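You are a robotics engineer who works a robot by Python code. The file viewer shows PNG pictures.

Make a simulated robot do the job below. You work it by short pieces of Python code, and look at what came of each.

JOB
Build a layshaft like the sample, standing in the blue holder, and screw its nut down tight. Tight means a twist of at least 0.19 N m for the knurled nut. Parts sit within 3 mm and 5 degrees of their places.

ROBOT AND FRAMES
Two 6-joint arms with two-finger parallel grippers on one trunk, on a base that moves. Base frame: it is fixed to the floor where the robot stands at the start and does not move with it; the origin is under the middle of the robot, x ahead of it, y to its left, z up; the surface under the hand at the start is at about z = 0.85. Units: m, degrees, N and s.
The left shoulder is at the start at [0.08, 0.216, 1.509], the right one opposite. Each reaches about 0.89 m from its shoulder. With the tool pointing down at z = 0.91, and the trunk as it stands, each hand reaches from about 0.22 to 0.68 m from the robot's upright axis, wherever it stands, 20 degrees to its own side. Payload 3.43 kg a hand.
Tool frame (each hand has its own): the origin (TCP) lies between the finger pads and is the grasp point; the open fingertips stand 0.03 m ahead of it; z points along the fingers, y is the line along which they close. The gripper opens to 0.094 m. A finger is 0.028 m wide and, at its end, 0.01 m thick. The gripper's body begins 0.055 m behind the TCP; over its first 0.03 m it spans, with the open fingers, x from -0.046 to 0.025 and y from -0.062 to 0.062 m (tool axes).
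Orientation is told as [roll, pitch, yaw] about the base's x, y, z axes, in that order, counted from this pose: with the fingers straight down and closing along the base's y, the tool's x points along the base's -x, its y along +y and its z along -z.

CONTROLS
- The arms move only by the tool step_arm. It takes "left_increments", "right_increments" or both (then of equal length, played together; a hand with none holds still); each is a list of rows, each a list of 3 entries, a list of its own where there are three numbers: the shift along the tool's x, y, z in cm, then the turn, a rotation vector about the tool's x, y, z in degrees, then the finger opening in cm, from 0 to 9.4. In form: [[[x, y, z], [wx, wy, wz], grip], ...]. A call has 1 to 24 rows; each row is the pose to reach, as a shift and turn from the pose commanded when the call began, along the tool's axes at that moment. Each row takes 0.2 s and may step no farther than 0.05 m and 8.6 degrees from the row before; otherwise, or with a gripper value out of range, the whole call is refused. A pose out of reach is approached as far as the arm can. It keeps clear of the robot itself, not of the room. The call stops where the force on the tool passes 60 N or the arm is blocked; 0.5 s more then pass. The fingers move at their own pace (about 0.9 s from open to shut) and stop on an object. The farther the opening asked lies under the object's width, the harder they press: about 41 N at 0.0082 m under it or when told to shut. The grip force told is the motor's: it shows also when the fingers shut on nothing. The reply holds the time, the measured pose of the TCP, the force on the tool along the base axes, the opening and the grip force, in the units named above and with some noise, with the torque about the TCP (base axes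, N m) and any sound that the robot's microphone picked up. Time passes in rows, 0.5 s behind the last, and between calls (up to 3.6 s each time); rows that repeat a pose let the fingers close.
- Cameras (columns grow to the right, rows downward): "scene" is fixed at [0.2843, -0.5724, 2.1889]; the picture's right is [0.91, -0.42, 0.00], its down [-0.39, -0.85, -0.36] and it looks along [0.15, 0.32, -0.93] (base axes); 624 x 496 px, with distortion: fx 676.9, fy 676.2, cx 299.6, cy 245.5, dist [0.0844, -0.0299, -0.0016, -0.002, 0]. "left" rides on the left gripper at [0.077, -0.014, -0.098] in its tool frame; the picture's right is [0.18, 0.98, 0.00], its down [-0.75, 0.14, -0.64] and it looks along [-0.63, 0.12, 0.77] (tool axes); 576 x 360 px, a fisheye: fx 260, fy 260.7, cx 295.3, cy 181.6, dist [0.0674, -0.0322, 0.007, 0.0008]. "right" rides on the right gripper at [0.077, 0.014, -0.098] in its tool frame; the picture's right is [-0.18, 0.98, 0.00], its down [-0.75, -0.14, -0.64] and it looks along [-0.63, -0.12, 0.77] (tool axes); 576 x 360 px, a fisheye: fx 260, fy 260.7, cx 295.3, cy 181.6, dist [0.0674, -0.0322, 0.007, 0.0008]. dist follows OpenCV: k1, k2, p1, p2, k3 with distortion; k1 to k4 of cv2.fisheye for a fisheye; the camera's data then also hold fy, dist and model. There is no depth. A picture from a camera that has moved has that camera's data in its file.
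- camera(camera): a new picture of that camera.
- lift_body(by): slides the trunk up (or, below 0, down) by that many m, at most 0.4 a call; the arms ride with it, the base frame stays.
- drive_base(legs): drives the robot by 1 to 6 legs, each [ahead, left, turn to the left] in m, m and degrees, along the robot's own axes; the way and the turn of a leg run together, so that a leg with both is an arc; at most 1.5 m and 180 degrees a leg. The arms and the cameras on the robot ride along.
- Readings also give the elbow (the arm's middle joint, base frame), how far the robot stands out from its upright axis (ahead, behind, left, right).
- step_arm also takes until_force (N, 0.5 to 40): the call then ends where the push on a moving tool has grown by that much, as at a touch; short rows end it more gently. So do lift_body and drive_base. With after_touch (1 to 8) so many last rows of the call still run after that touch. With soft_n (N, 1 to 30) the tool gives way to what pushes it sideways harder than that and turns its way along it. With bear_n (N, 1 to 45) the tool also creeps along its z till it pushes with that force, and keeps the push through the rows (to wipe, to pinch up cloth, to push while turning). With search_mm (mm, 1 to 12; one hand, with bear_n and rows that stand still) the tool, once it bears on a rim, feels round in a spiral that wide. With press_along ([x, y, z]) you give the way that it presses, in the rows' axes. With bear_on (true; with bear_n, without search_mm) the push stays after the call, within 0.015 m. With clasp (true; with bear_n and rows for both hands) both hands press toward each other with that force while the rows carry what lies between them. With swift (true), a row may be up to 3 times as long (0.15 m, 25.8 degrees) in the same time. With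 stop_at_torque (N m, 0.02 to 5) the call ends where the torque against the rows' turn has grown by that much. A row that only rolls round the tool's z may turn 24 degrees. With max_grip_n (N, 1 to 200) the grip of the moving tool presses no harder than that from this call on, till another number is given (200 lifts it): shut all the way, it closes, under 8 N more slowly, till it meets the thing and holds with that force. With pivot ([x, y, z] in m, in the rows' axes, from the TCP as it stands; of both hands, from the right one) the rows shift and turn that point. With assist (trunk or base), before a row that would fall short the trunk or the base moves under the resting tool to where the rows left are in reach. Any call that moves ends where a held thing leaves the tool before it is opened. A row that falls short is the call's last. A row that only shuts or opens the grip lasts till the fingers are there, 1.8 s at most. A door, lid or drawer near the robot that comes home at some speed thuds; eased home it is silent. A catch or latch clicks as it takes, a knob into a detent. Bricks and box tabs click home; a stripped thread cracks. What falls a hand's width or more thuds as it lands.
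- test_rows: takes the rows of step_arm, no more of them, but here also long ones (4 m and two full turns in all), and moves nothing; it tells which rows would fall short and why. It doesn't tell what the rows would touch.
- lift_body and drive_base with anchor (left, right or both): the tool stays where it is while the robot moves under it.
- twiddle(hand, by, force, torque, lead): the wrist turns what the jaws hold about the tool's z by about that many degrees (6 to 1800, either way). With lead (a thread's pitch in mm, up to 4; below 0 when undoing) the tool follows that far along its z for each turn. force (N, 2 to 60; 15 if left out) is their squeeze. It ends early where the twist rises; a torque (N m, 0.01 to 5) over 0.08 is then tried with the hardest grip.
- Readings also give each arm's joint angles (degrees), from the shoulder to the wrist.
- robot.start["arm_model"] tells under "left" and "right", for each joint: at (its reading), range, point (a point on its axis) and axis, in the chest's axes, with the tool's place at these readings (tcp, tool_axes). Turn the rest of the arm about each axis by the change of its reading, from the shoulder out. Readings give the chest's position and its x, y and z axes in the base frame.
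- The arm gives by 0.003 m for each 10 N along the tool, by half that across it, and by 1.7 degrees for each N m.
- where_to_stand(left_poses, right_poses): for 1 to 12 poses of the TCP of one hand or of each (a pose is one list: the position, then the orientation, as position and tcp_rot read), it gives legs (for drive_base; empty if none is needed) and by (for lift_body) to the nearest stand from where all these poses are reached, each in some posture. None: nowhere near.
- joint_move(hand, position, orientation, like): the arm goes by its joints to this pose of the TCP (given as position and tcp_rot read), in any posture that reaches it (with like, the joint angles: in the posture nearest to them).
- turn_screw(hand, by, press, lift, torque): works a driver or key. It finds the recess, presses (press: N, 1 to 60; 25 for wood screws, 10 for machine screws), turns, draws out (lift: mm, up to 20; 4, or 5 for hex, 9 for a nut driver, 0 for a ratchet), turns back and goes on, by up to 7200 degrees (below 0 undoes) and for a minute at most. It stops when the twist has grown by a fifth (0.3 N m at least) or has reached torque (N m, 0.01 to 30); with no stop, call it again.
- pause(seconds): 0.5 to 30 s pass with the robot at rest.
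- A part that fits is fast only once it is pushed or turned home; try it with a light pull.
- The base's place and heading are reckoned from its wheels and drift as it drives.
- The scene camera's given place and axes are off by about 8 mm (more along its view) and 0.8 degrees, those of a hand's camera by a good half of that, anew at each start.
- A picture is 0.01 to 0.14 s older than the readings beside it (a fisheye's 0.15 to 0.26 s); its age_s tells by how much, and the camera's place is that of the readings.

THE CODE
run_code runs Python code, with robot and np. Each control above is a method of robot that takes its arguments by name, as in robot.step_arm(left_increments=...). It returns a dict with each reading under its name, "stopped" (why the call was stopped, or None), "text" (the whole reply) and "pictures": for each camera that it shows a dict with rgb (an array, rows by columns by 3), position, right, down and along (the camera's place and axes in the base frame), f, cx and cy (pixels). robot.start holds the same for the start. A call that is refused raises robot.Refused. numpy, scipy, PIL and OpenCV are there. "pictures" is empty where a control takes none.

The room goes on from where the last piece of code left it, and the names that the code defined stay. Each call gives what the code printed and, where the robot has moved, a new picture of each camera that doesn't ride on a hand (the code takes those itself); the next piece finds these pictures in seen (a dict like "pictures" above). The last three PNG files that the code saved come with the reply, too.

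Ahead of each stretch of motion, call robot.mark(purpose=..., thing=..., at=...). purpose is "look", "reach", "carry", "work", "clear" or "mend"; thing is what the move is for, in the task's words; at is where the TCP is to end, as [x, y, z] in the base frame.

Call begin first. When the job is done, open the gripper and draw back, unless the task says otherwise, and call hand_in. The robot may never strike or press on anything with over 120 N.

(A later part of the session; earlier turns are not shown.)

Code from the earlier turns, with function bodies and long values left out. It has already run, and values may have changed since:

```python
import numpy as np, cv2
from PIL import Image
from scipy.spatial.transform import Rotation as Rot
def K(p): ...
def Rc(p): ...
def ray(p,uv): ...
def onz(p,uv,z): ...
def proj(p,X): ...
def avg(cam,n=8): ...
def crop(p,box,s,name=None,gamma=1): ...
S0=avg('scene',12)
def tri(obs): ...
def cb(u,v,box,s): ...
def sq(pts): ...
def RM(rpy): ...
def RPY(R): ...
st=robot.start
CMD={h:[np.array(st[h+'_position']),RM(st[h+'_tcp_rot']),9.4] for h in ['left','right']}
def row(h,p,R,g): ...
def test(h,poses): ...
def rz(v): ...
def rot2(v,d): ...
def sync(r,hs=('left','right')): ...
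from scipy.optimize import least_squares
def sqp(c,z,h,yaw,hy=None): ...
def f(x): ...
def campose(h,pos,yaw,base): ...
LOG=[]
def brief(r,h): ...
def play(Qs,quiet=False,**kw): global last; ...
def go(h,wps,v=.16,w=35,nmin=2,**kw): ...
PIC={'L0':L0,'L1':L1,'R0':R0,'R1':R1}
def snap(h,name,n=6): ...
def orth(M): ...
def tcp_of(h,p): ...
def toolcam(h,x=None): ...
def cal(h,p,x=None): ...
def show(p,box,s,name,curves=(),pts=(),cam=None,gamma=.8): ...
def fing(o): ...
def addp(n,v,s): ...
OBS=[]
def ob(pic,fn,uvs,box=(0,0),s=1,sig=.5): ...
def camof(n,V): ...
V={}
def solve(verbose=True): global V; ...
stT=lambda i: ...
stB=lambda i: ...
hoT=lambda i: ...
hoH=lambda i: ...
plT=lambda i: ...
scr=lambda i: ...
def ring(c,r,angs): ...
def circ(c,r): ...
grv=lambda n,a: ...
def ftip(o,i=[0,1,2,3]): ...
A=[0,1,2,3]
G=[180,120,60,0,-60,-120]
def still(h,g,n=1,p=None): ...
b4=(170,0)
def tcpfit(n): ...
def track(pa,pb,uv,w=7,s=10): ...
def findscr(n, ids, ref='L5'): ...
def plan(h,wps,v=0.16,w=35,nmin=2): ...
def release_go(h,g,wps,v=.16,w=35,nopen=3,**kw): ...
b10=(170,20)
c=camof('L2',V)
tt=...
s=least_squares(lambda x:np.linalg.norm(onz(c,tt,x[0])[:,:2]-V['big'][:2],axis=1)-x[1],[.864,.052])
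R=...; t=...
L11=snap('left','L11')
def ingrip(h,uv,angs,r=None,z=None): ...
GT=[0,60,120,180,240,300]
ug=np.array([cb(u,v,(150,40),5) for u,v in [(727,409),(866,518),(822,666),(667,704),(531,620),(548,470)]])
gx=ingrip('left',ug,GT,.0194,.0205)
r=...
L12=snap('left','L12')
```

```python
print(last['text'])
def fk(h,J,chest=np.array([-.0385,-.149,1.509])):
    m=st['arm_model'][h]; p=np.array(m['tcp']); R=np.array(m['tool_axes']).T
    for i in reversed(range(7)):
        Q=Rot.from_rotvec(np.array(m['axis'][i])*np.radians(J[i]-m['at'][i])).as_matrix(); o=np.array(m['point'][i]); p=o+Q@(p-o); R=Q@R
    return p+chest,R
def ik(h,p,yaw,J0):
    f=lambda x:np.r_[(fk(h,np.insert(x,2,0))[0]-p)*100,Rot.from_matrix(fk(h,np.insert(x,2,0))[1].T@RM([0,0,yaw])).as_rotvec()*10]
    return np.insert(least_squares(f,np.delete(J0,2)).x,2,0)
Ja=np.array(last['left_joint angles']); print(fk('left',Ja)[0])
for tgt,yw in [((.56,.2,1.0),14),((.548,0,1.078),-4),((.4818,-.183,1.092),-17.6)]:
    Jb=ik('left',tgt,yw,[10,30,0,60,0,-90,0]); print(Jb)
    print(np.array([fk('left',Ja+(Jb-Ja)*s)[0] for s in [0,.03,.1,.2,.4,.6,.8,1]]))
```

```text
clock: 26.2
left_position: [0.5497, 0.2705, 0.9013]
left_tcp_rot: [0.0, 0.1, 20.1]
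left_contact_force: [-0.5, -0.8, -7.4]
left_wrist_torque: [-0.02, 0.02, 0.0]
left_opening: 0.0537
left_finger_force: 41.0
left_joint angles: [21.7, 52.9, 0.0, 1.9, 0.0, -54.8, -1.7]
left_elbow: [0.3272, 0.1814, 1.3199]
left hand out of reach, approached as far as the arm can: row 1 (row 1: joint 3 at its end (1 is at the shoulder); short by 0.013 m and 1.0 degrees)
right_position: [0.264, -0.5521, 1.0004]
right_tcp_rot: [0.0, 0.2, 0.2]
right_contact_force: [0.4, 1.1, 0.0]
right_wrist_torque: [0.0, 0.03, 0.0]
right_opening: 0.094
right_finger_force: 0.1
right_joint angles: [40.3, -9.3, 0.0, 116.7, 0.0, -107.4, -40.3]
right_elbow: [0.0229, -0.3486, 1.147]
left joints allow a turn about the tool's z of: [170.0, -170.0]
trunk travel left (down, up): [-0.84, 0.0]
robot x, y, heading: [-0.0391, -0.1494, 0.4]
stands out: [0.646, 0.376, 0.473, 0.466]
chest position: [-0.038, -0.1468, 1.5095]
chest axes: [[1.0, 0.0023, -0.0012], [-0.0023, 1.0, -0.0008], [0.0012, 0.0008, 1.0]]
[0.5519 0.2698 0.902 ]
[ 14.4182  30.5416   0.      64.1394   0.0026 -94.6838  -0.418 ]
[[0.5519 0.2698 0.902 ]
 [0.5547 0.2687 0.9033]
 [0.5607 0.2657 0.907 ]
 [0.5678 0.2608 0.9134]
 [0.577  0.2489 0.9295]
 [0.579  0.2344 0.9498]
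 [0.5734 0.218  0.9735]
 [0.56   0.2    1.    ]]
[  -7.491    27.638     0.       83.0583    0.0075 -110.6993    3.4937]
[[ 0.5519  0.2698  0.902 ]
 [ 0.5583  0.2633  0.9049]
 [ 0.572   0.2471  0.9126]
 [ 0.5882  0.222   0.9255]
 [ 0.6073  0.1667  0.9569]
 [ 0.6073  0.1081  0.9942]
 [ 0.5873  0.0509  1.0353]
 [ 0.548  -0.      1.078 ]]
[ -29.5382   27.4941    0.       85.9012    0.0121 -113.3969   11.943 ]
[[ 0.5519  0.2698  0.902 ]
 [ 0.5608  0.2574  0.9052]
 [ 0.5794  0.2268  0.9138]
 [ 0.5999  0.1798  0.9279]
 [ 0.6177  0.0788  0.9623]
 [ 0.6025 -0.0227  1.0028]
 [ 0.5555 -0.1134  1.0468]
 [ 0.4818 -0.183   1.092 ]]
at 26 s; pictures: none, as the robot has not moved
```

```python
robot.mark(purpose='carry',thing='big gear',at=[.480,-.1825,.955])
r=robot.joint_move(hand='left',position=[.548,0,1.078],orientation=[0,0,-4],like=[-7.5,27.6,0,83,0,-110.7,3.5])
print(r['text']); last=r
CMD['left']=[np.array([.548,0,1.078]),RM([0,0,-4]),0]
L13=snap('left','L13')
print(track(L11,L13,ug)-ug)
print(test('left',[(.515,-.11,1.093,-13),(.480,-.1825,1.093,-17.6)]))
crop(L13,(0,0,576,360),2.5,'l.png',.85)
```

```text
clock: 29.2
left_position: [0.5485, -0.0001, 1.078]
left_tcp_rot: [-0.1, 0.2, -3.8]
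left_contact_force: [-1.6, -0.5, -9.5]
left_wrist_torque: [0.02, 0.01, 0.01]
left_opening: 0.0537
left_finger_force: 41.5
left_joint angles: [-7.7, 27.9, 0.0, 82.9, 0.1, -110.9, 3.8]
left_elbow: [0.2402, 0.0436, 1.2063]
right_position: [0.264, -0.5526, 1.0]
right_tcp_rot: [0.0, 0.2, 0.2]
right_contact_force: [-0.1, 1.3, 0.0]
right_wrist_torque: [-0.01, 0.02, 0.0]
right_opening: 0.094
right_finger_force: 0.1
right_joint angles: [40.3, -9.3, 0.0, 116.6, 0.0, -107.3, -40.3]
right_elbow: [0.023, -0.3474, 1.1449]
trunk travel left (down, up): [-0.84, 0.0]
robot x, y, heading: [-0.0392, -0.1494, 0.4]
stands out: [0.636, 0.376, 0.344, 0.466]
chest position: [-0.0369, -0.1481, 1.5086]
chest axes: [[1.0, 0.0023, -0.0012], [-0.0023, 1.0, -0.0002], [0.0012, 0.0002, 1.0]]
L13 cam in cmd tool [ 0.0754 -0.0149 -0.0986] [-0.6276  0.1194  0.7694] [ 0.1867  0.9824 -0.0001]  in read tool [ 0.0763 -0.0147 -0.0983]
[[10.    -8.375]
 [ 0.125  0.   ]
 [ 0.     0.   ]
 [ 0.     0.125]
 [ 0.125  0.25 ]
 [-1.625 10.   ]]
every row is in reach
at 29 s; pictures: scene, l.png
```

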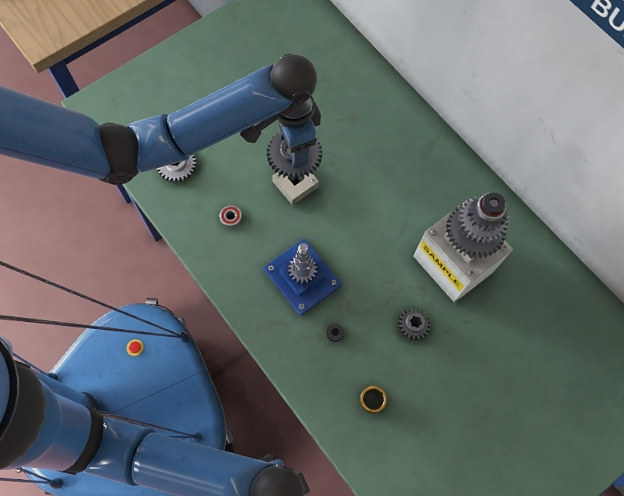

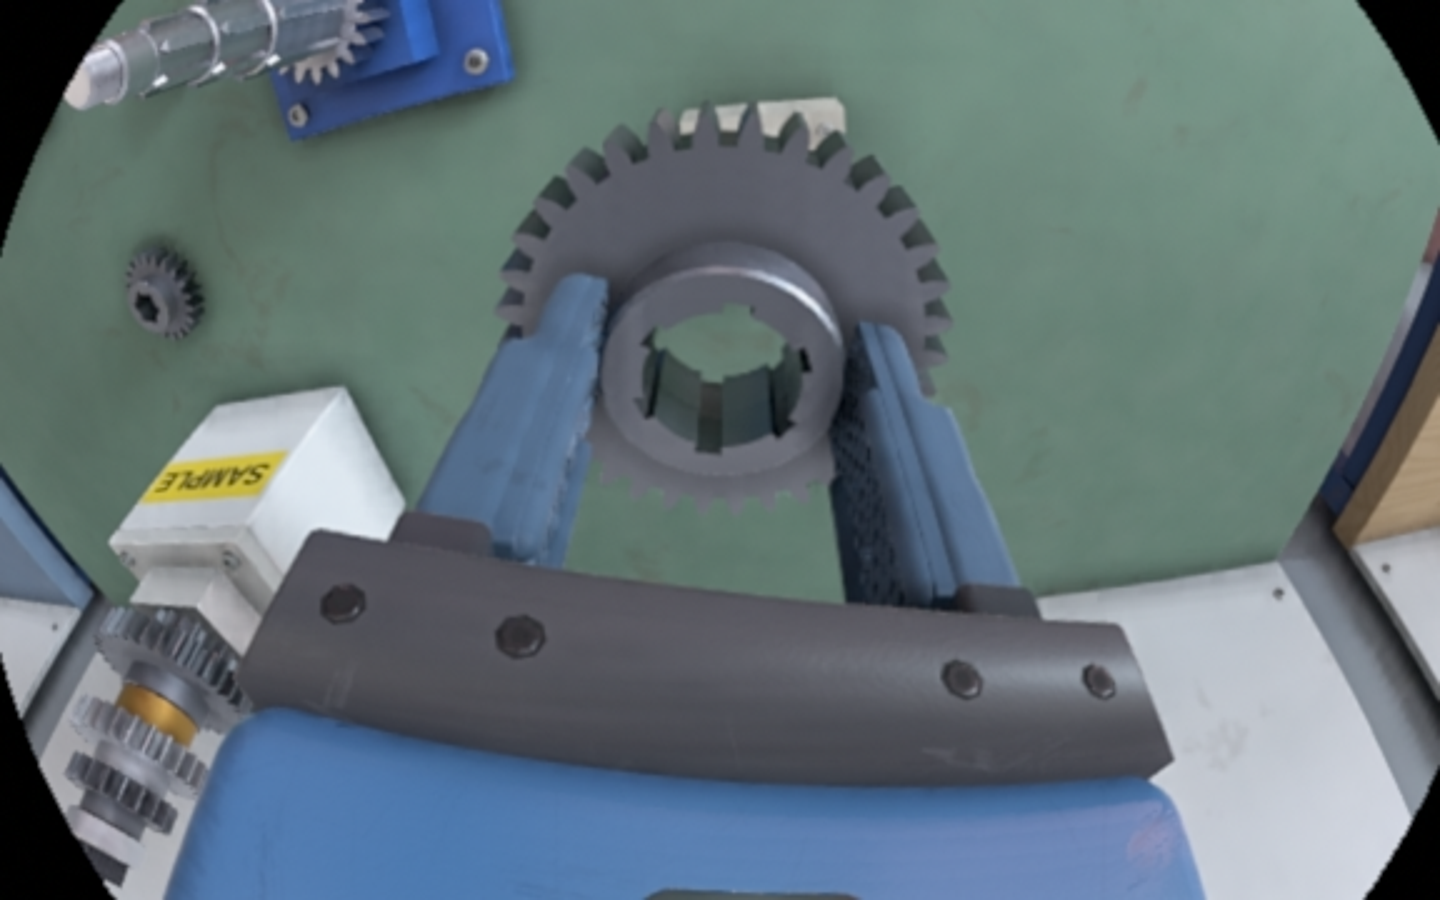

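```python
def play(Qs,quiet=False,**kw):
    global last
    n=max(len(q) for q in Qs.values())
    Qs={h:np.vstack([q]+[q[-1:]]*(n-len(q))) for h,q in Qs.items()}
    for i in range(0,n,24):
        a={h+'_increments':[row(h,x[:3],RM(x[3:6]),np.clip(x[6],0,9.4)) for x in q[i:i+24]] for h,q in Qs.items()}
        r=robot.step_arm(**a,**kw)
        bad=r['stopped'] or 'out of reach' in r['text']
        for h,q in Qs.items():
            x=q[i:i+24][-1]
            if bad:
                L=np.vstack([np.r_[CMD[h][0],RPY(CMD[h][1]),CMD[h][2]],q[i:i+24]]); s=np.linspace(0,len(L)-1,len(L)*60)
                D=np.array([np.interp(s,np.arange(len(L)),L[:,k]) for k in range(7)]).T
                x=D[(np.linalg.norm(D[:,:3]-r[h+'_position'],axis=1)**2+(.002*(D[:,5]-r[h+'_tcp_rot'][2]))**2).argmin()]
            CMD[h]=[x[:3].copy(),RM(x[3:6]),x[6]]
        if bad: break
    last=r; r['bad']=bool(bad)
    extra(r)
    for h in Qs:
        LOG.append((h,CMD[h][0].copy(),RPY(CMD[h][1]),r[h+'_position'],r[h+'_tcp_rot'],r['stopped']))
        if not quiet: brief(r,h)
    return r
def extra(r):
    for l in r['text'].split('\n'):
        if not l.startswith(('left_','right_','clock','trunk travel','robot x','stands','chest','left joints','right joints')): print('>>',l)
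def brief(r,h):
    print(h,'t',r['clock'],'pos',r[h+'_position'],'rot',r[h+'_tcp_rot'],'F',r[h+'_contact_force'],'T',r[h+'_wrist_torque'],'open',r[h+'_opening'],'grip',r[h+'_finger_force'],'J',r[h+'_joint angles'],'chest z',r['chest position'][2])
    print('   cmd',CMD[h][0],RPY(CMD[h][1]))
r=go('left',[(.515,-.11,1.093,-13,0),(.4815,-.1785,1.093,-17.6,0),(.4798,-.1824,1.084,-17.7,0),(.4798,-.1824,1.072,-17.7,0)],v=.1)
if not r['bad']: r=go('left',[(.4798,-.1824,1.042,-17.7,0)],v=.025,until_force=6)
L14=snap('left','L14'); R6=snap('right','R6')
crop(L14,(150,0,430,270),5,'b.png',.8); crop(L13,(15,0,175,60),9,'a.png',.8)
```

```text
left t 32.7 pos [0.4791, -0.182, 1.0713] rot [-0.1, 0.2, -17.8] F [-0.4, 0.4, -8.8] T [-0.01, 0.03, 0.01] open 0.0537 grip 41.2 J [-29.8, 26.2, 0.0, 84.3, 0.0, -110.7, 11.9] chest z 1.5085
   cmd [ 0.4798 -0.1824  1.072 ] [  0.    0.  -17.7]
left t 34.8 pos [0.481, -0.1829, 1.0431] rot [-0.1, 0.2, -17.8] F [0.4, -0.2, -9.5] T [0.03, 0.0, 0.0] open 0.0537 grip 40.7 J [-29.8, 25.7, 0.0, 79.9, 0.0, -105.8, 11.8] chest z 1.5081
   cmd [ 0.4798 -0.1824  1.042 ] [  0.    0.  -17.7]
L14 cam in cmd tool [ 0.0768 -0.016  -0.1   ] [-0.6293  0.1167  0.7683] [ 0.1815  0.9834 -0.0007]  in read tool [ 0.0784 -0.0162 -0.0986]
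R6 cam in cmd tool [ 0.0753  0.0145 -0.0982] [-0.6297 -0.1171  0.7679] [-0.1831  0.9831  0.    ]  in read tool [ 0.0777  0.0141 -0.0999]
at 35 s; pictures: scene, b.png, a.png
```

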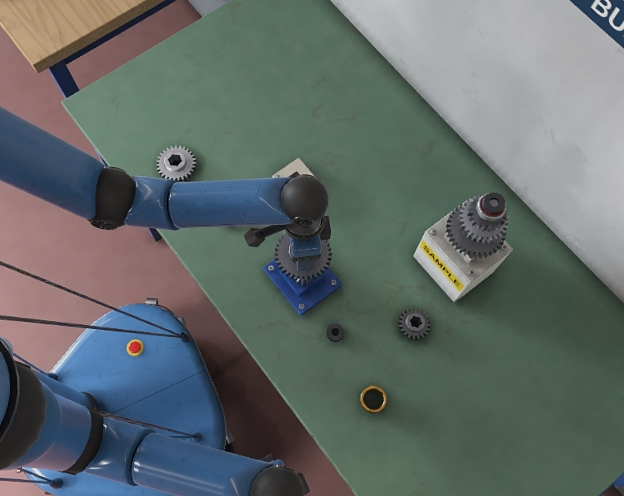

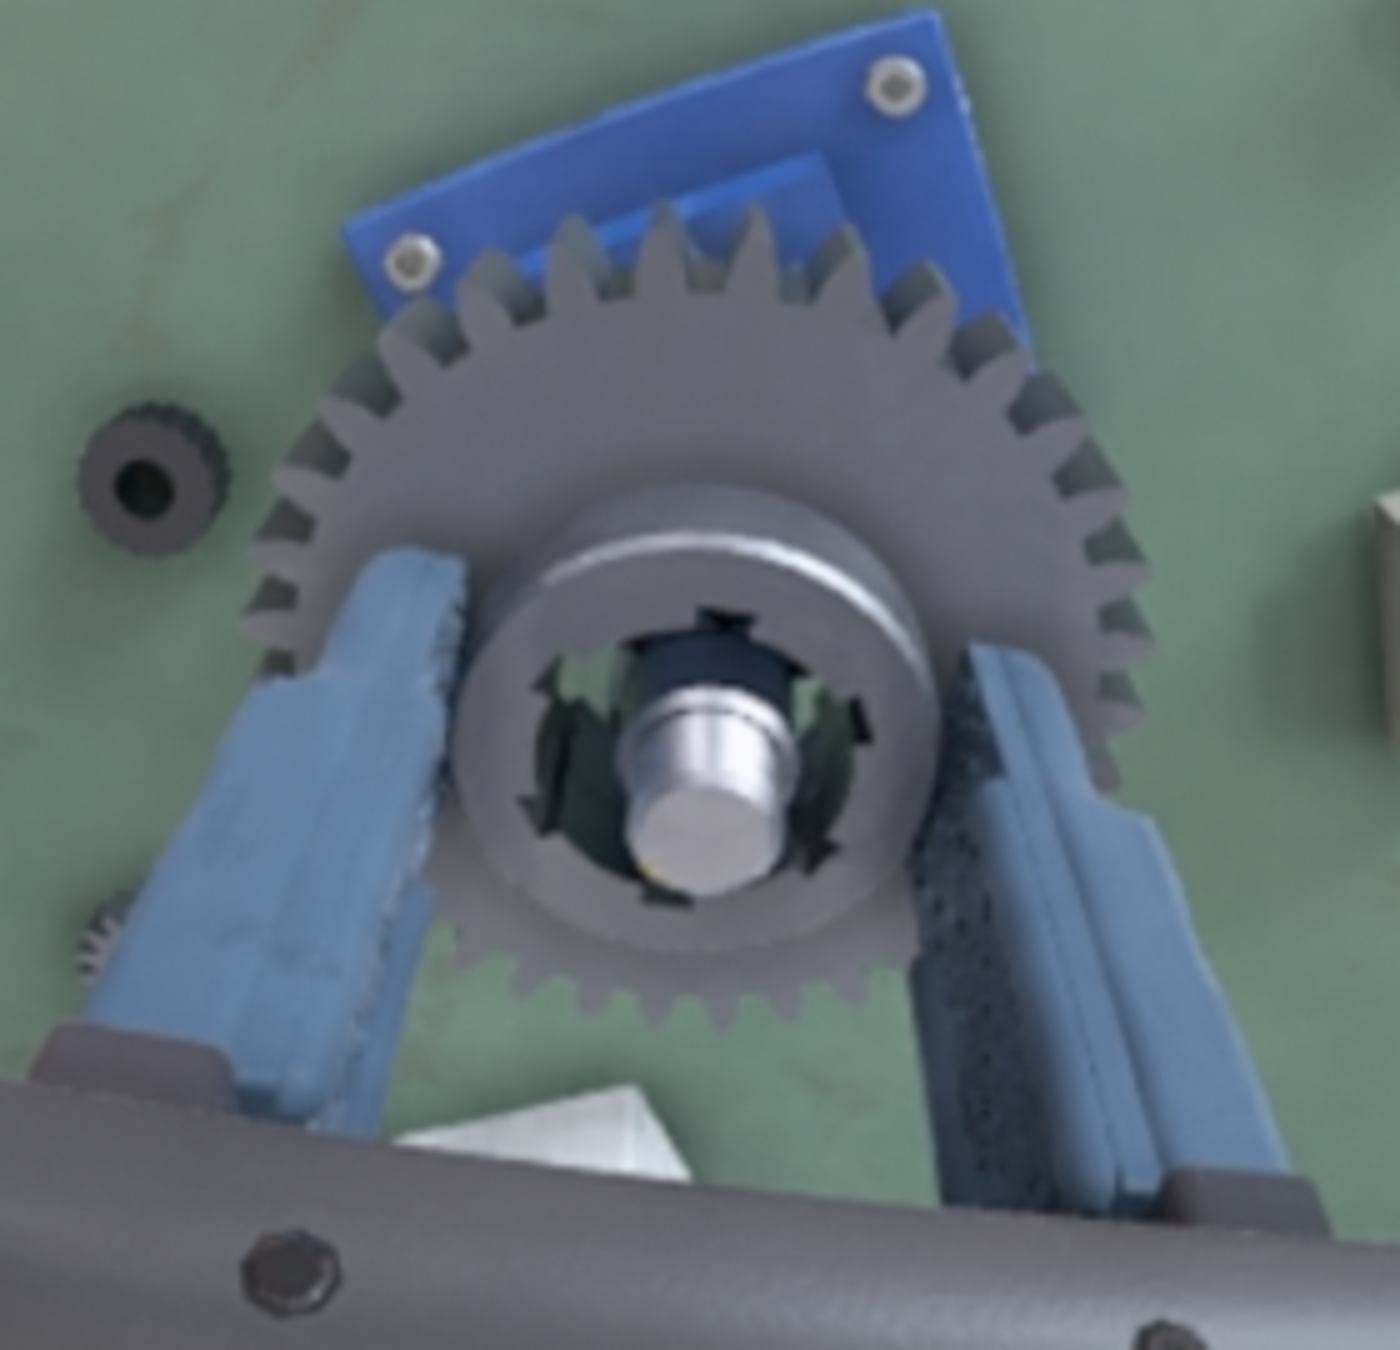

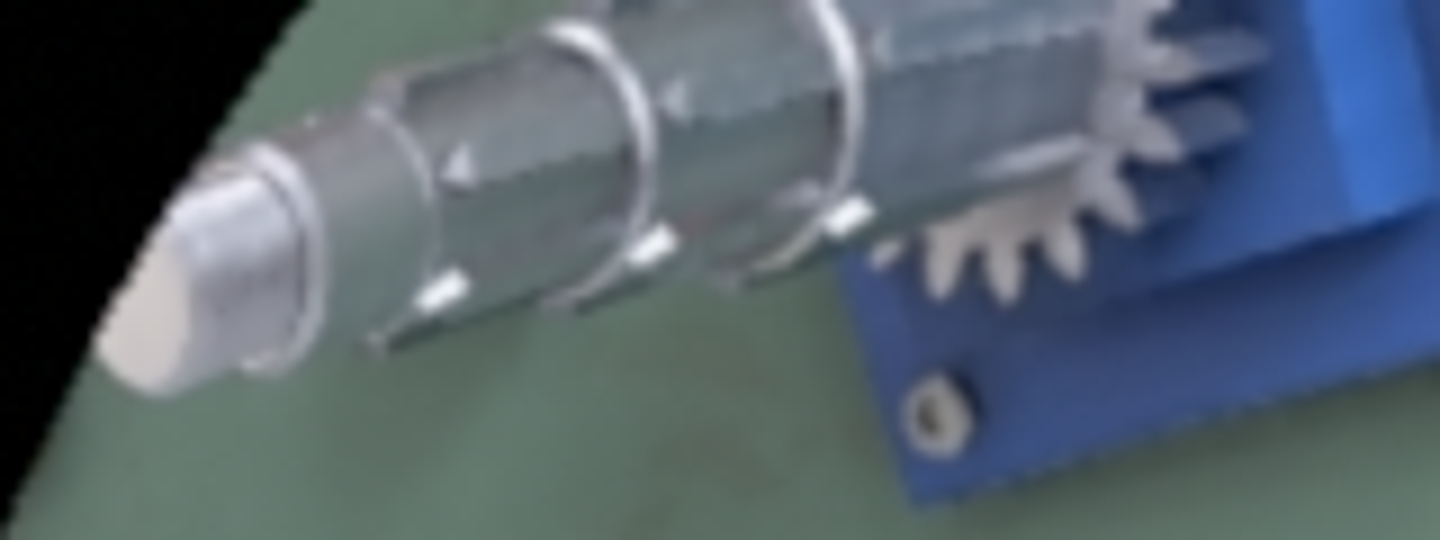

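```python
tip2=lambda W:np.r_[W['tip2'][:2],W['tip'][2]+W['ho'][2]-W['st'][2]]
o=OBS.pop(); OBS.append((o[0],tip2,o[2],o[3]))
ob('L13',tip2,[(142,312)],(15,0),9,.8); ob('L13',scr([3]),[(935,415)],(15,0),9,.3); ob('L13',scr([2]),[(476,62)],(0,0),2.5,.4)
ob('L14',tip2,[(705,840)],(150,0),5,.3); ob('L14',scr([0,1]),[(412,262),(895,86)],(150,0),5,.25)
solve(False)
def rel(n,x):
    t,R=tcpfit(n); T=tip2(V); print(n,'tcp',t,RPY(R),'tip in tool',R.T@(T-t),'part world',t+R@x[:3],'tip',T,'holder',V['ho'][:2]); return t,R
rel('L14',gx)
c=camof('L13',V)
for uv in [(322,255),(435,200),(645,140),(853,90),(1100,40)]:
    d=ray(c,cb(*uv,(15,0),9))[0]; o=c['position']; D=np.linalg.norm(V['ho'][:2]-o[:2])
    print(uv,[round(o[2]+d[2]*(D-r_)/np.linalg.norm(d[:2]),4) for r_ in (.01,.0135,.0165)])
```

```text
left [-0.0014  0.003   0.0007 -0.0011 -0.0016 -0.001 ] +- [0.0007 0.0004 0.0012 0.0021 0.003  0.0017]
right [ 0.0001 -0.0055 -0.0041  0.0057  0.0028 -0.0009] +- [0.0008 0.0005 0.0012 0.0028 0.0036 0.0019]
S0 [ 0.0023 -0.0004  0.013  -0.0085 -0.0003 -0.0052] +- [0.0057 0.005  0.0053 0.0042 0.0043 0.0023]
drift [-0.0011  0.0027 -0.0007] +- [0.0009 0.0015 0.0021]
tz [0.8497] +- [0.0016]
yaw [12.28] +- [0.1064]
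st [0.5603 0.0179 0.8797 0.0361] +- [0.0009 0.0005 0.0015 0.0001]
tip [0.5608 0.0181 1.0253] +- [0.0009 0.0004 0.0014]
ho [ 0.4814 -0.1831  0.8899  0.0339  0.0137] +- [0.0009 0.0005 0.0014 0.0002 0.0005]
pl [0.8608 0.0545 0.0642] +- [0.0016 0.0004 0.0004]
sc [0.8651 0.0419 0.0521] +- [0.0014 0.0001 0.0001]
big [ 0.5507  0.2747  0.8783  0.0194 20.0387] +- [0.0009 0.0007 0.0017 0.0002 0.2617]
fw [0.0138 0.0302 0.0009] +- [0.0002 0.0007 0.0003]
tip2 [ 0.4825 -0.1832  1.035 ] +- [0.0008 0.0004 0.01  ]
[('TL', 0.51), ('TL', 0.24), ('TL', 0.21), ('L1', 0.91), ('L1', 0.24), ('L1', 0.48), ('L1', 0.25), ('L2', 0.33), ('L2', 0.15), ('L2', 0.17), ('L2', 0.1), ('L2', 0.16), ('L2', 0.14), ('L2', 0.19), ('L0', 0.27), ('L0', 0.21), ('L1', 0.22), ('L2', 0.22), ('L0', 0.31), ('S0', 0.13), ('S0', 0.26), ('S0', 0.38), ('S0', 0.09), ('S0', 0.41), ('S0', 0.6), ('R1', 0.12), ('R1', 0.29), ('R0', 0.2), ('R0', 0.45), ('R0', 0.5), ('R0', 0.47), ('TR', 0.38), ('TR', 0.33), ('L3', 0.28), ('L3', 0.25), ('L3', 0.2), ('TL', 0.39), ('L4', 0.24), ('L4', 0.25), ('L4', 0.14), ('L5', 0.2), ('L5', 0.63), ('L5', 0.33), ('R3', 0.17), ('R3', 0.25), ('L7', 0.12), ('L8', 0.13), ('L10', 0.14), ('L9', 0.13), ('L9', 0.13), ('L13', 0.39), ('L13', 0.18), ('L13', 0.16), ('L14', 0.08), ('L14', 0.08)]
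L14 tcp [ 0.4799 -0.1839  1.0437] [ -0.0741   0.0726 -17.8446] tip in tool [-0.0023  0.0015  0.0082] part world [ 0.4819 -0.1846  1.0234] tip [ 0.4825 -0.1832  1.0355] holder [ 0.4814 -0.1831]
(322, 255) [np.float64(1.0241), np.float64(1.0273), np.float64(1.03)]
(435, 200) [np.float64(1.0103), np.float64(1.0138), np.float64(1.0167)]
(645, 140) [np.float64(0.982), np.float64(0.986), np.float64(0.9895)]
(853, 90) [np.float64(0.9483), np.float64(0.9531), np.float64(0.9571)]
(1100, 40) [np.float64(0.8975), np.float64(0.9033), np.float64(0.9083)]
at 35 s; pictures: none, as the robot has not moved
```

```python
CMD['left'][0]=np.array([.4799,-.1836,1.0428])
r=go('left',[(.4799,-.1823,1.037,-17.6,0),(.4798,-.1823,1.0,-17.6,0),(.4797,-.1823,.951,-17.6,0)],v=.021,until_force=12)
L15=snap('left','L15'); R7=snap('right','R7')
crop(L15,(150,0,430,270),4,'b.png',.8); crop(R7,(490,140,576,260),8,'c.png',.8)
```

```text
>> stopped in row 19 (left hand): the force on the tool changed by as much as was asked; the commanded pose now lies on the row's line, as far along as the tool got
left t 39.0 pos [0.4801, -0.1826, 0.9814] rot [-0.1, 0.2, -17.8] F [2.5, -1.0, -8.7] T [-0.01, 0.0, 0.0] open 0.0537 grip 40.6 J [-29.6, 24.8, 0.0, 70.2, 0.0, -95.1, 11.7] chest z 1.5079
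   cmd [ 0.4798 -0.1823  0.9814] [  0.    0.  -17.6]
L15 cam in cmd tool [ 0.0769 -0.0137 -0.0968] [-0.6294  0.1146  0.7685] [0.1806 0.9836 0.0013]  in read tool [ 0.0776 -0.014  -0.0965]
R7 cam in cmd tool [ 0.0753  0.0145 -0.0981] [-0.6295 -0.117   0.7681] [-0.1831  0.9831 -0.0001]  in read tool [ 0.0778  0.0142 -0.0999]
at 39 s; pictures: scene, b.png, c.png
```

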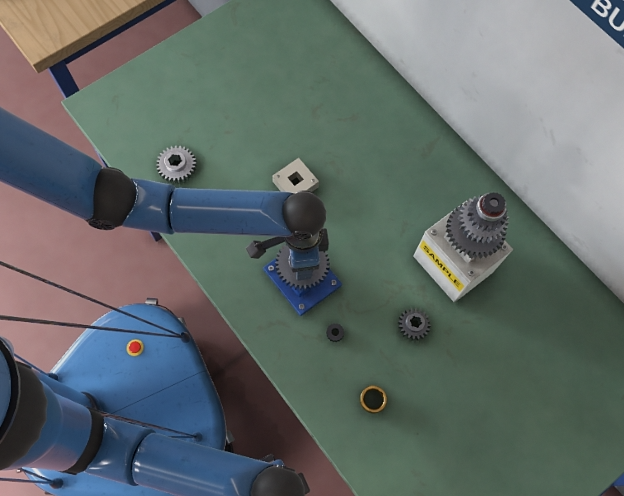

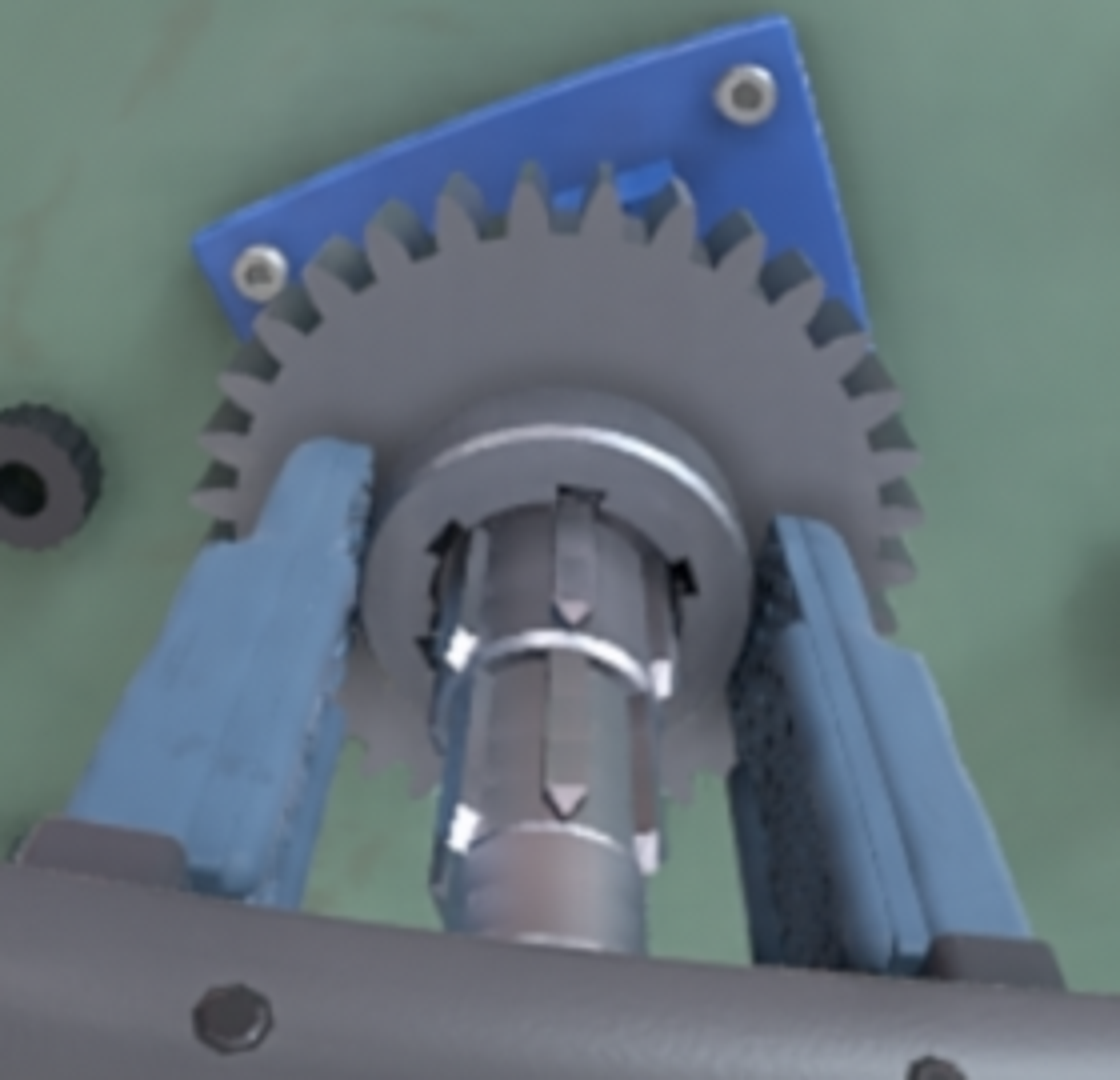

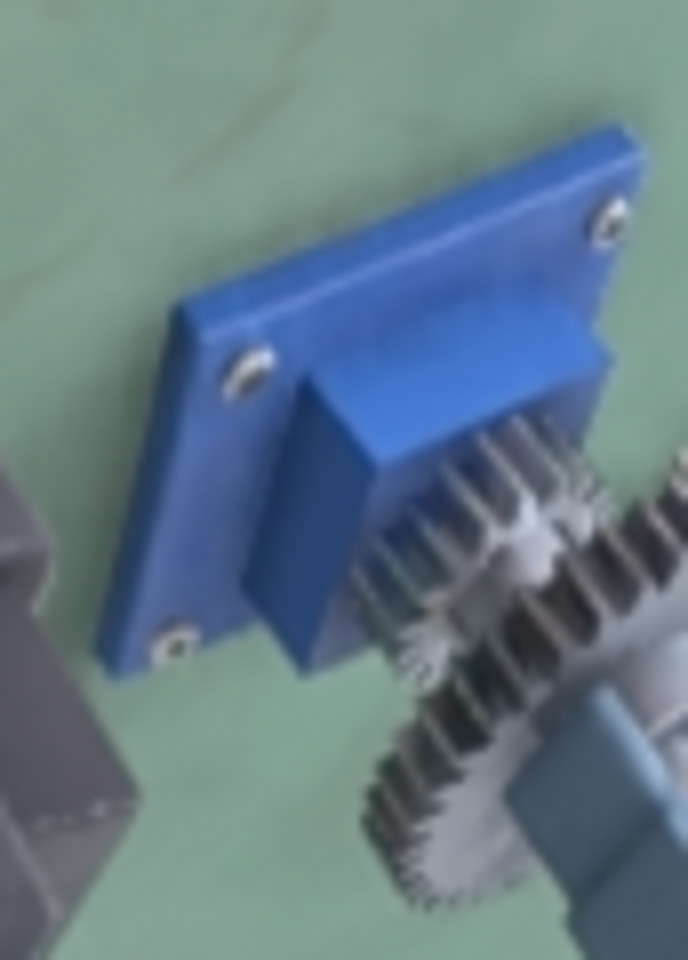

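```python
robot.mark(purpose='clear',thing='big gear',at=[.4798,-.1823,1.08])
r=release_go('left',7.0,[(.4798,-.1823,1.08,-17.6,7.0)],v=.12)
L16=snap('left','L16'); R8=snap('right','R8')
crop(L16,(200,0,400,180),6,'b.png',.8); crop(R8,(490,140,576,260),8,'c.png',.8)
cS=camof('S0',V)
im=Image.new('RGB',(1500,1000))
boxes={'mid':(150,138),'brg':(205,190),'small':(390,299),'nut':(310,307),'spacer':(348,374)}
for i,(n,b_) in enumerate(boxes.items()): im.paste(crop(S0,(*b_,b_[0]+50,b_[1]+50),10,None,.8),((i%3)*500,(i//3)*500))
im.save('a.png')
```

```text
left t 42.4 pos [0.4771, -0.1806, 1.0783] rot [-0.1, 0.2, -17.8] F [0.0, -0.3, 0.2] T [0.01, 0.03, -0.01] open 0.07 grip 0.0 J [-29.7, 26.5, 0.0, 85.0, 0.0, -111.7, 11.8] chest z 1.509
   cmd [ 0.4798 -0.1823  1.08  ] [  0.    0.  -17.6]
L16 cam in cmd tool [ 0.0787 -0.0141 -0.0957] [-0.63    0.1165  0.7678] [ 0.1811  0.9835 -0.0008]  in read tool [ 0.0759 -0.0153 -0.0971]
R8 cam in cmd tool [ 0.0765  0.0148 -0.0977] [-0.6308 -0.1205  0.7665] [-0.1846  0.9828  0.0025]  in read tool [ 0.077   0.0156 -0.0975]
at 42 s; pictures: scene, b.png, c.png, a.png
```

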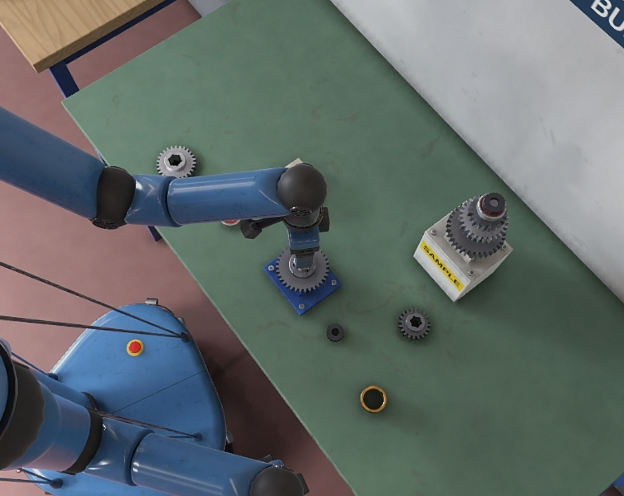

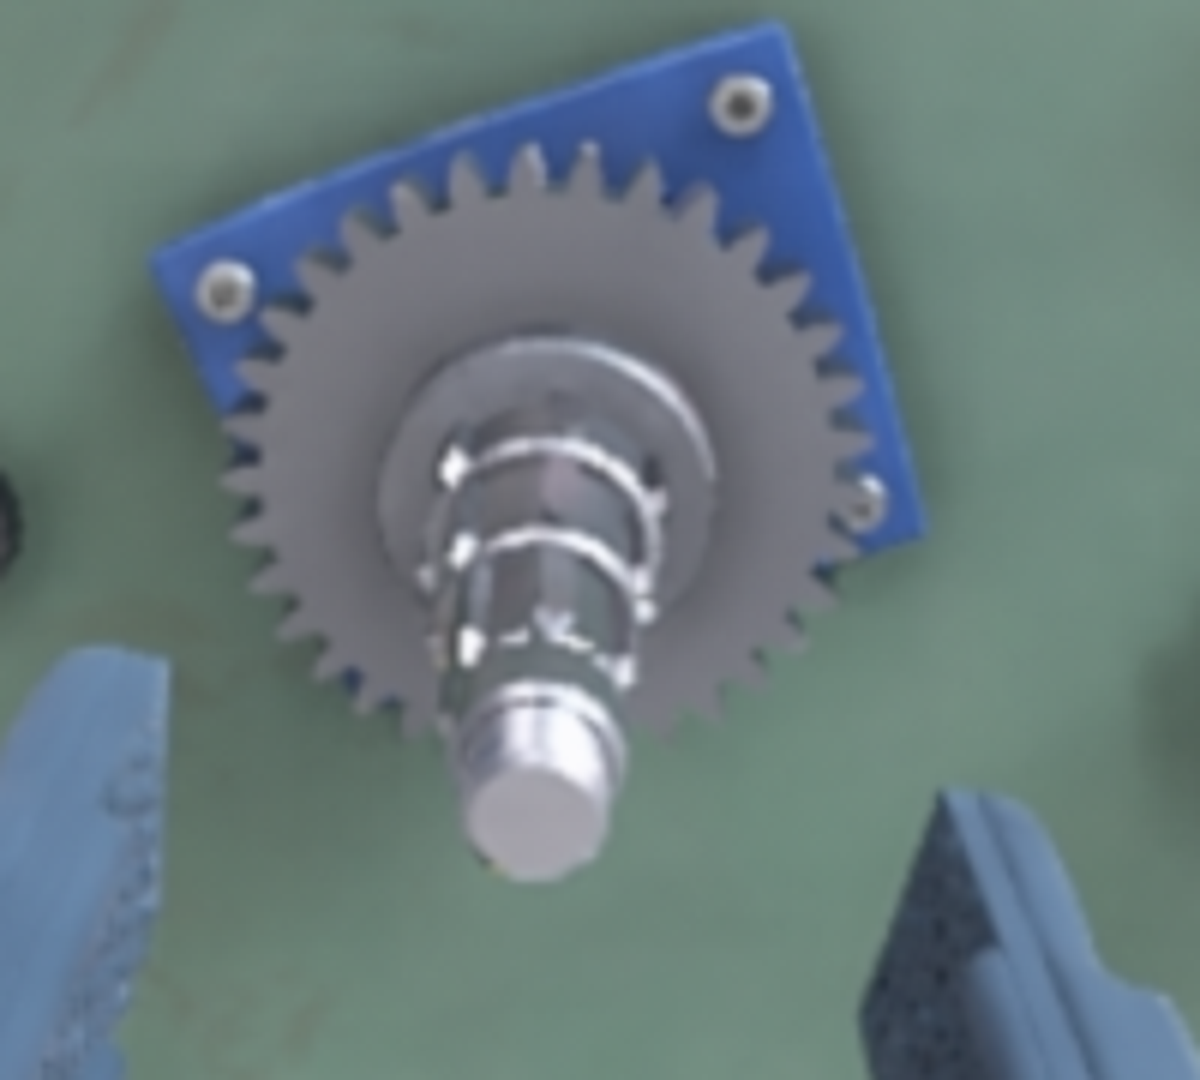

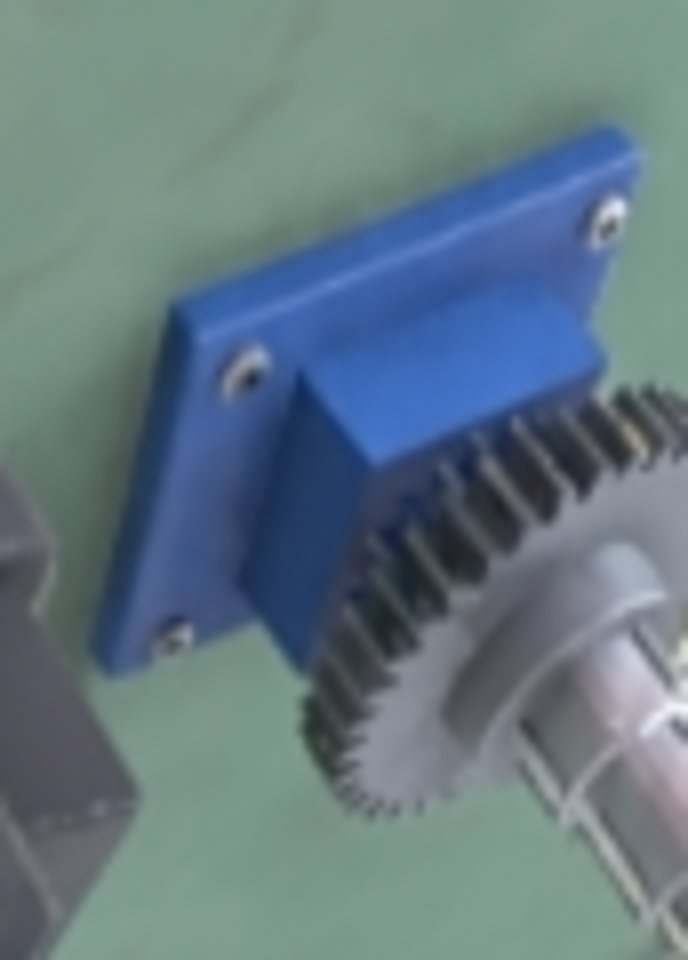

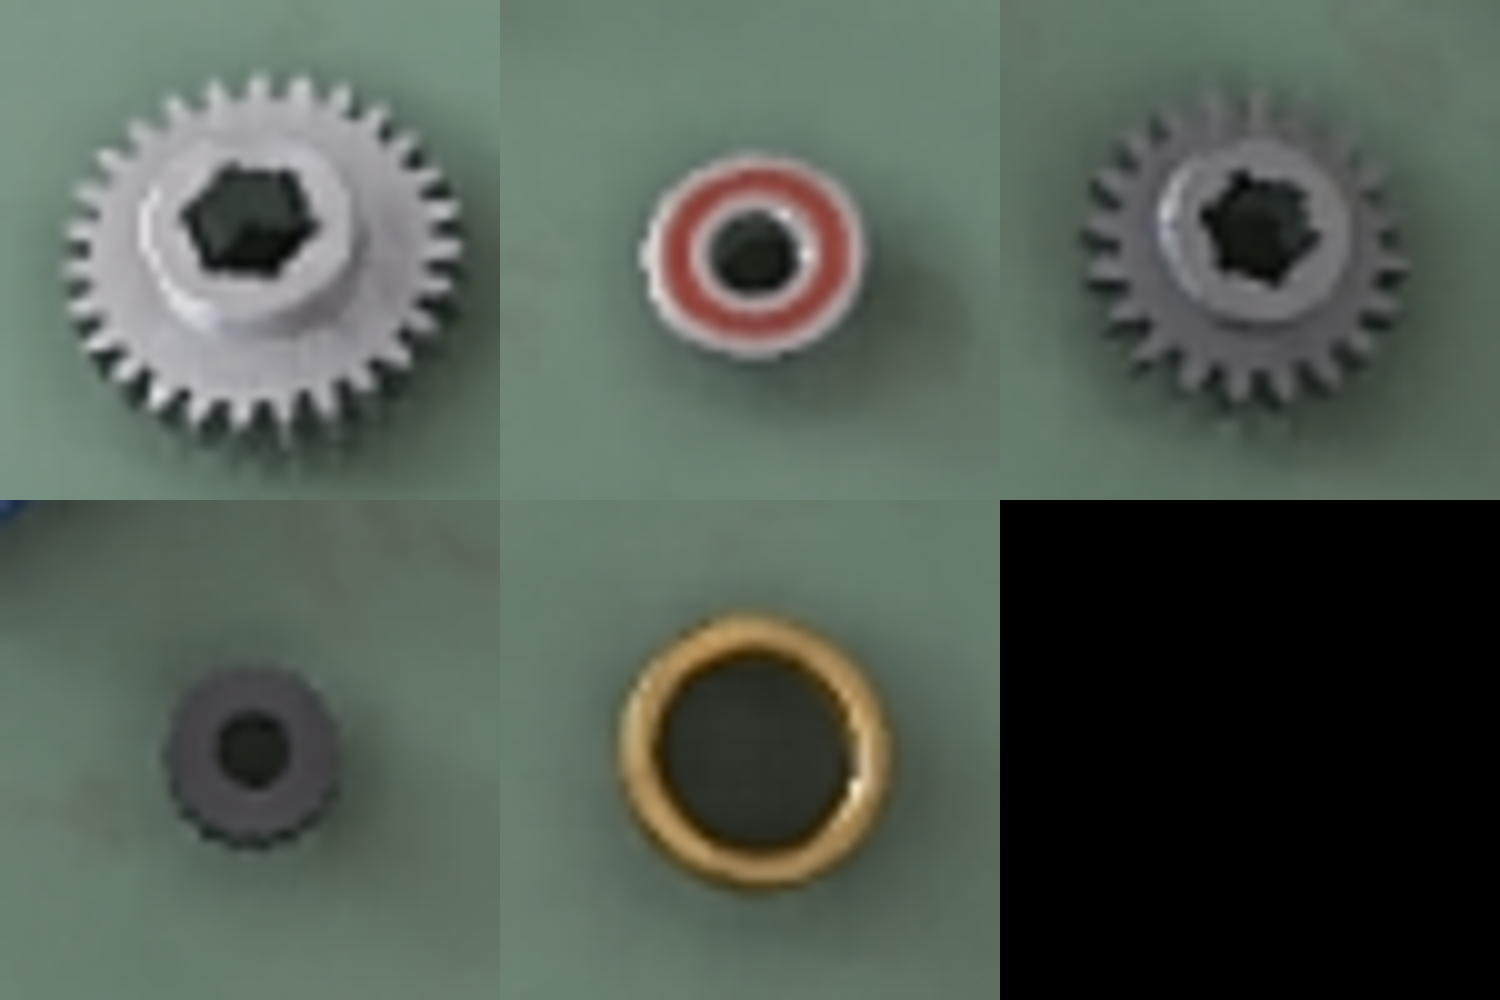

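```python
ob('R8',scr([0,1]),[(247,375),(608,226)],(490,140),8); ob('R8',hoT([0]),[(372,463)],(490,140),8)
ob('L16',scr([0,1]),[(225,292),(741,104)],(200,0),6,.25); ob('L16',tip2,[(535,822)],(200,0),6,.3)
addp('nut',[.49,-.32,.864],.02)
ob('S0',lambda W:W['nut'],[(253,248)],boxes['nut'],10,.3); ob('L14',lambda W:W['nut'],[(144,489)],(150,0),5,.3); ob('L5',lambda W:W['nut'],[(36,356)],b4,4,.3); ob('R0',lambda W:W['nut'],[(770,413)],(0,0),2,.7)
solve(False); cS=camof('S0',V)
POS={}
for n,uv,z in [('mid',(250,222),.878),('brg',(255,253),.863),('small',(258,228),.877),('nut',(253,248),.864),('spacer',(255,248),.87)]:
    POS[n]=onz(cS,cb(*uv,boxes[n],10),z); print(n,POS[n])
def gang(c,uv,z):
    X=onz(c,uv,z); m=X.mean(0); d=X-m; a=np.arctan2(d[:,1],d[:,0]); return m,np.linalg.norm(d,axis=1).mean(),np.degrees(np.angle(np.exp(6j*a).sum()))/6
print(gang(cS,[cb(u,v,boxes['mid'],10) for u,v in [(222,162),(294,170),(322,228),(278,282),(210,272),(178,216)]],.878))
print(gang(cS,[cb(u,v,boxes['small'],10) for u,v in [(240,170),(303,183),(320,240),(277,287),(217,272),(195,218)]],.878))
hx,hy=V['ho'][:2]
show(R8,(490,140,576,260),8,'c.png',[circ([hx,hy,z],r_) for z,r_ in [(.908,.0545),(.922,.0545),(.936,.027),(.957,.0165)]],cam=camof('R8',V))
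```

```text
left [-0.0015  0.003   0.0008 -0.0012 -0.0009 -0.0008] +- [0.0007 0.0004 0.0012 0.002  0.0029 0.0017]
right [ 0.0004 -0.0054 -0.0039  0.0073  0.0007 -0.0017] +- [0.0007 0.0005 0.0012 0.0026 0.0034 0.0018]
S0 [ 0.0025 -0.0003  0.0149 -0.0091  0.0002 -0.0054] +- [0.0057 0.005  0.005  0.0041 0.0043 0.0021]
drift [-0.0007  0.0022  0.0003] +- [0.0009 0.0014 0.0021]
tz [0.8495] +- [0.0016]
yaw [12.2696] +- [0.1032]
st [0.5604 0.018  0.8796 0.0361] +- [0.0009 0.0005 0.0015 0.0001]
tip [0.5609 0.0181 1.0252] +- [0.0009 0.0004 0.0014]
ho [ 0.4815 -0.1832  0.8897  0.0339  0.0137] +- [0.0008 0.0004 0.0014 0.0002 0.0005]
pl [0.8605 0.0545 0.0642] +- [0.0016 0.0004 0.0004]
sc [0.8649 0.0419 0.0521] +- [0.0014 0.0001 0.0001]
big [ 0.5507  0.2747  0.8783  0.0194 20.0287] +- [0.0009 0.0006 0.0017 0.0002 0.2609]
fw [0.0138 0.0302 0.0008] +- [0.0002 0.0007 0.0003]
tip2 [ 0.4824 -0.1832  1.035 ] +- [0.0008 0.0004 0.01  ]
nut [ 0.4904 -0.32    0.8621] +- [0.001  0.0007 0.0017]
[('TL', 0.49), ('TL', 0.25), ('TL', 0.22), ('L1', 0.91), ('L1', 0.25), ('L1', 0.5), ('L1', 0.25), ('L2', 0.34), ('L2', 0.15), ('L2', 0.18), ('L2', 0.09), ('L2', 0.15), ('L2', 0.14), ('L2', 0.19), ('L0', 0.28), ('L0', 0.2), ('L1', 0.21), ('L2', 0.21), ('L0', 0.31), ('S0', 0.11), ('S0', 0.24), ('S0', 0.38), ('S0', 0.11), ('S0', 0.42), ('S0', 0.53), ('R1', 0.1), ('R1', 0.3), ('R0', 0.12), ('R0', 0.56), ('R0', 0.52), ('R0', 0.51), ('TR', 0.42), ('TR', 0.38), ('L3', 0.28), ('L3', 0.25), ('L3', 0.22), ('TL', 0.39), ('L4', 0.24), ('L4', 0.25), ('L4', 0.12), ('L5', 0.2), ('L5', 0.6), ('L5', 0.33), ('R3', 0.13), ('R3', 0.26), ('L7', 0.11), ('L8', 0.13), ('L10', 0.13), ('L9', 0.13), ('L9', 0.08), ('L13', 0.56), ('L13', 0.19), ('L13', 0.17), ('L14', 0.1), ('L14', 0.09), ('R8', 0.11), ('R8', 0.26), ('L16', 0.08), ('L16',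 0.12), ('S0', 0.2), ('L14', 0.09), ('L5', 0.05), ('R0', 1.28)]
mid [0.3412 0.1695 0.878 ]
brg [0.4   0.005 0.863]
small [ 0.6435 -0.3725  0.877 ]
nut [ 0.4903 -0.3199  0.864 ]
spacer [ 0.4977 -0.4705  0.87  ]
(array([0.3414, 0.1696, 0.878 ]), np.float64(0.01563142374334447), np.float64(-29.665010824539404))
(array([ 0.6433, -0.3728,  0.878 ]), np.float64(0.012616439575329133), np.float64(20.92869656608479))
at 42 s; pictures: c.png
```

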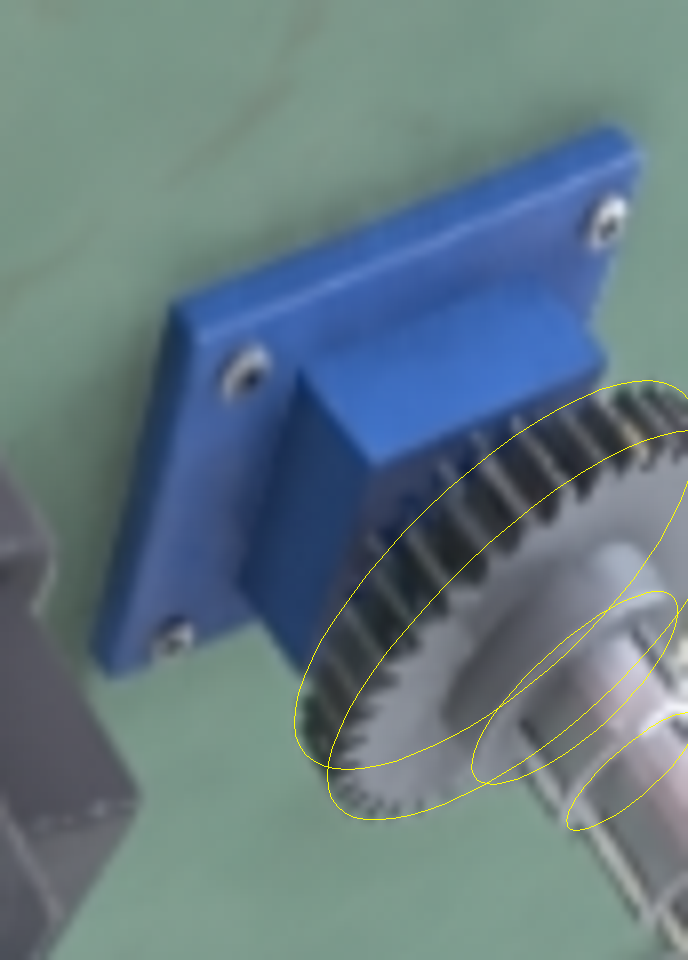

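```python
robot.mark(purpose='reach',thing='middle gear',at=[.3413,.1695,.94])
r=go('left',[(.472,-.11,1.075,-10,7.0),(.362,.13,.985,25,7.0),(.3413,.1695,.94,30.3,7.0)],v=.18)
L17=snap('left','L17')
robot.mark(purpose='reach',thing='brass spacer',at=[.4977,-.4705,.89])
r=go('right',[(.46,-.483,.965,0,7.4),(.4977,-.4705,.925,0,7.2)],v=.18)
R9=snap('right','R9')
show(L17,(170,20,420,260),5,'a.png',[circ(POS['mid'],.024)],cam=camof('L17',V))
show(R9,(170,20,420,260),5,'b.png',[circ(POS['spacer'],.026)],cam=camof('R9',V))
```

```text
left t 45.4 pos [0.3396, 0.1713, 0.9401] rot [0.0, -0.1, 30.4] F [-0.7, 0.2, -0.1] T [0.03, 0.0, -0.03] open 0.07 grip 0.0 J [19.1, -6.3, 0.0, 103.1, -0.1, -96.6, 11.2] chest z 1.509
   cmd [0.3413 0.1695 0.94  ] [ 0.   0.  30.3]
L17 cam in cmd tool [ 0.0787 -0.0117 -0.0973] [-0.6303  0.1195  0.7671] [ 0.1853  0.9826 -0.0008]  in read tool [ 0.078  -0.014  -0.0973]
right t 47.6 pos [0.4982, -0.4712, 0.9233] rot [0.0, 0.1, 0.1] F [-0.6, 0.5, -1.0] T [-0.01, -0.03, -0.01] open 0.0728 grip 0.1 J [13.2, 19.0, 0.0, 68.8, 0.0, -87.8, -13.1] chest z 1.509
   cmd [ 0.4977 -0.4705  0.925 ] [0. 0. 0.]
R9 cam in cmd tool [ 0.0767  0.0134 -0.0967] [-0.6306 -0.1183  0.767 ] [-0.1831  0.9831  0.0011]  in read tool [ 0.0773  0.0142 -0.0983]
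at 48 s; pictures: scene, a.png, b.png
```

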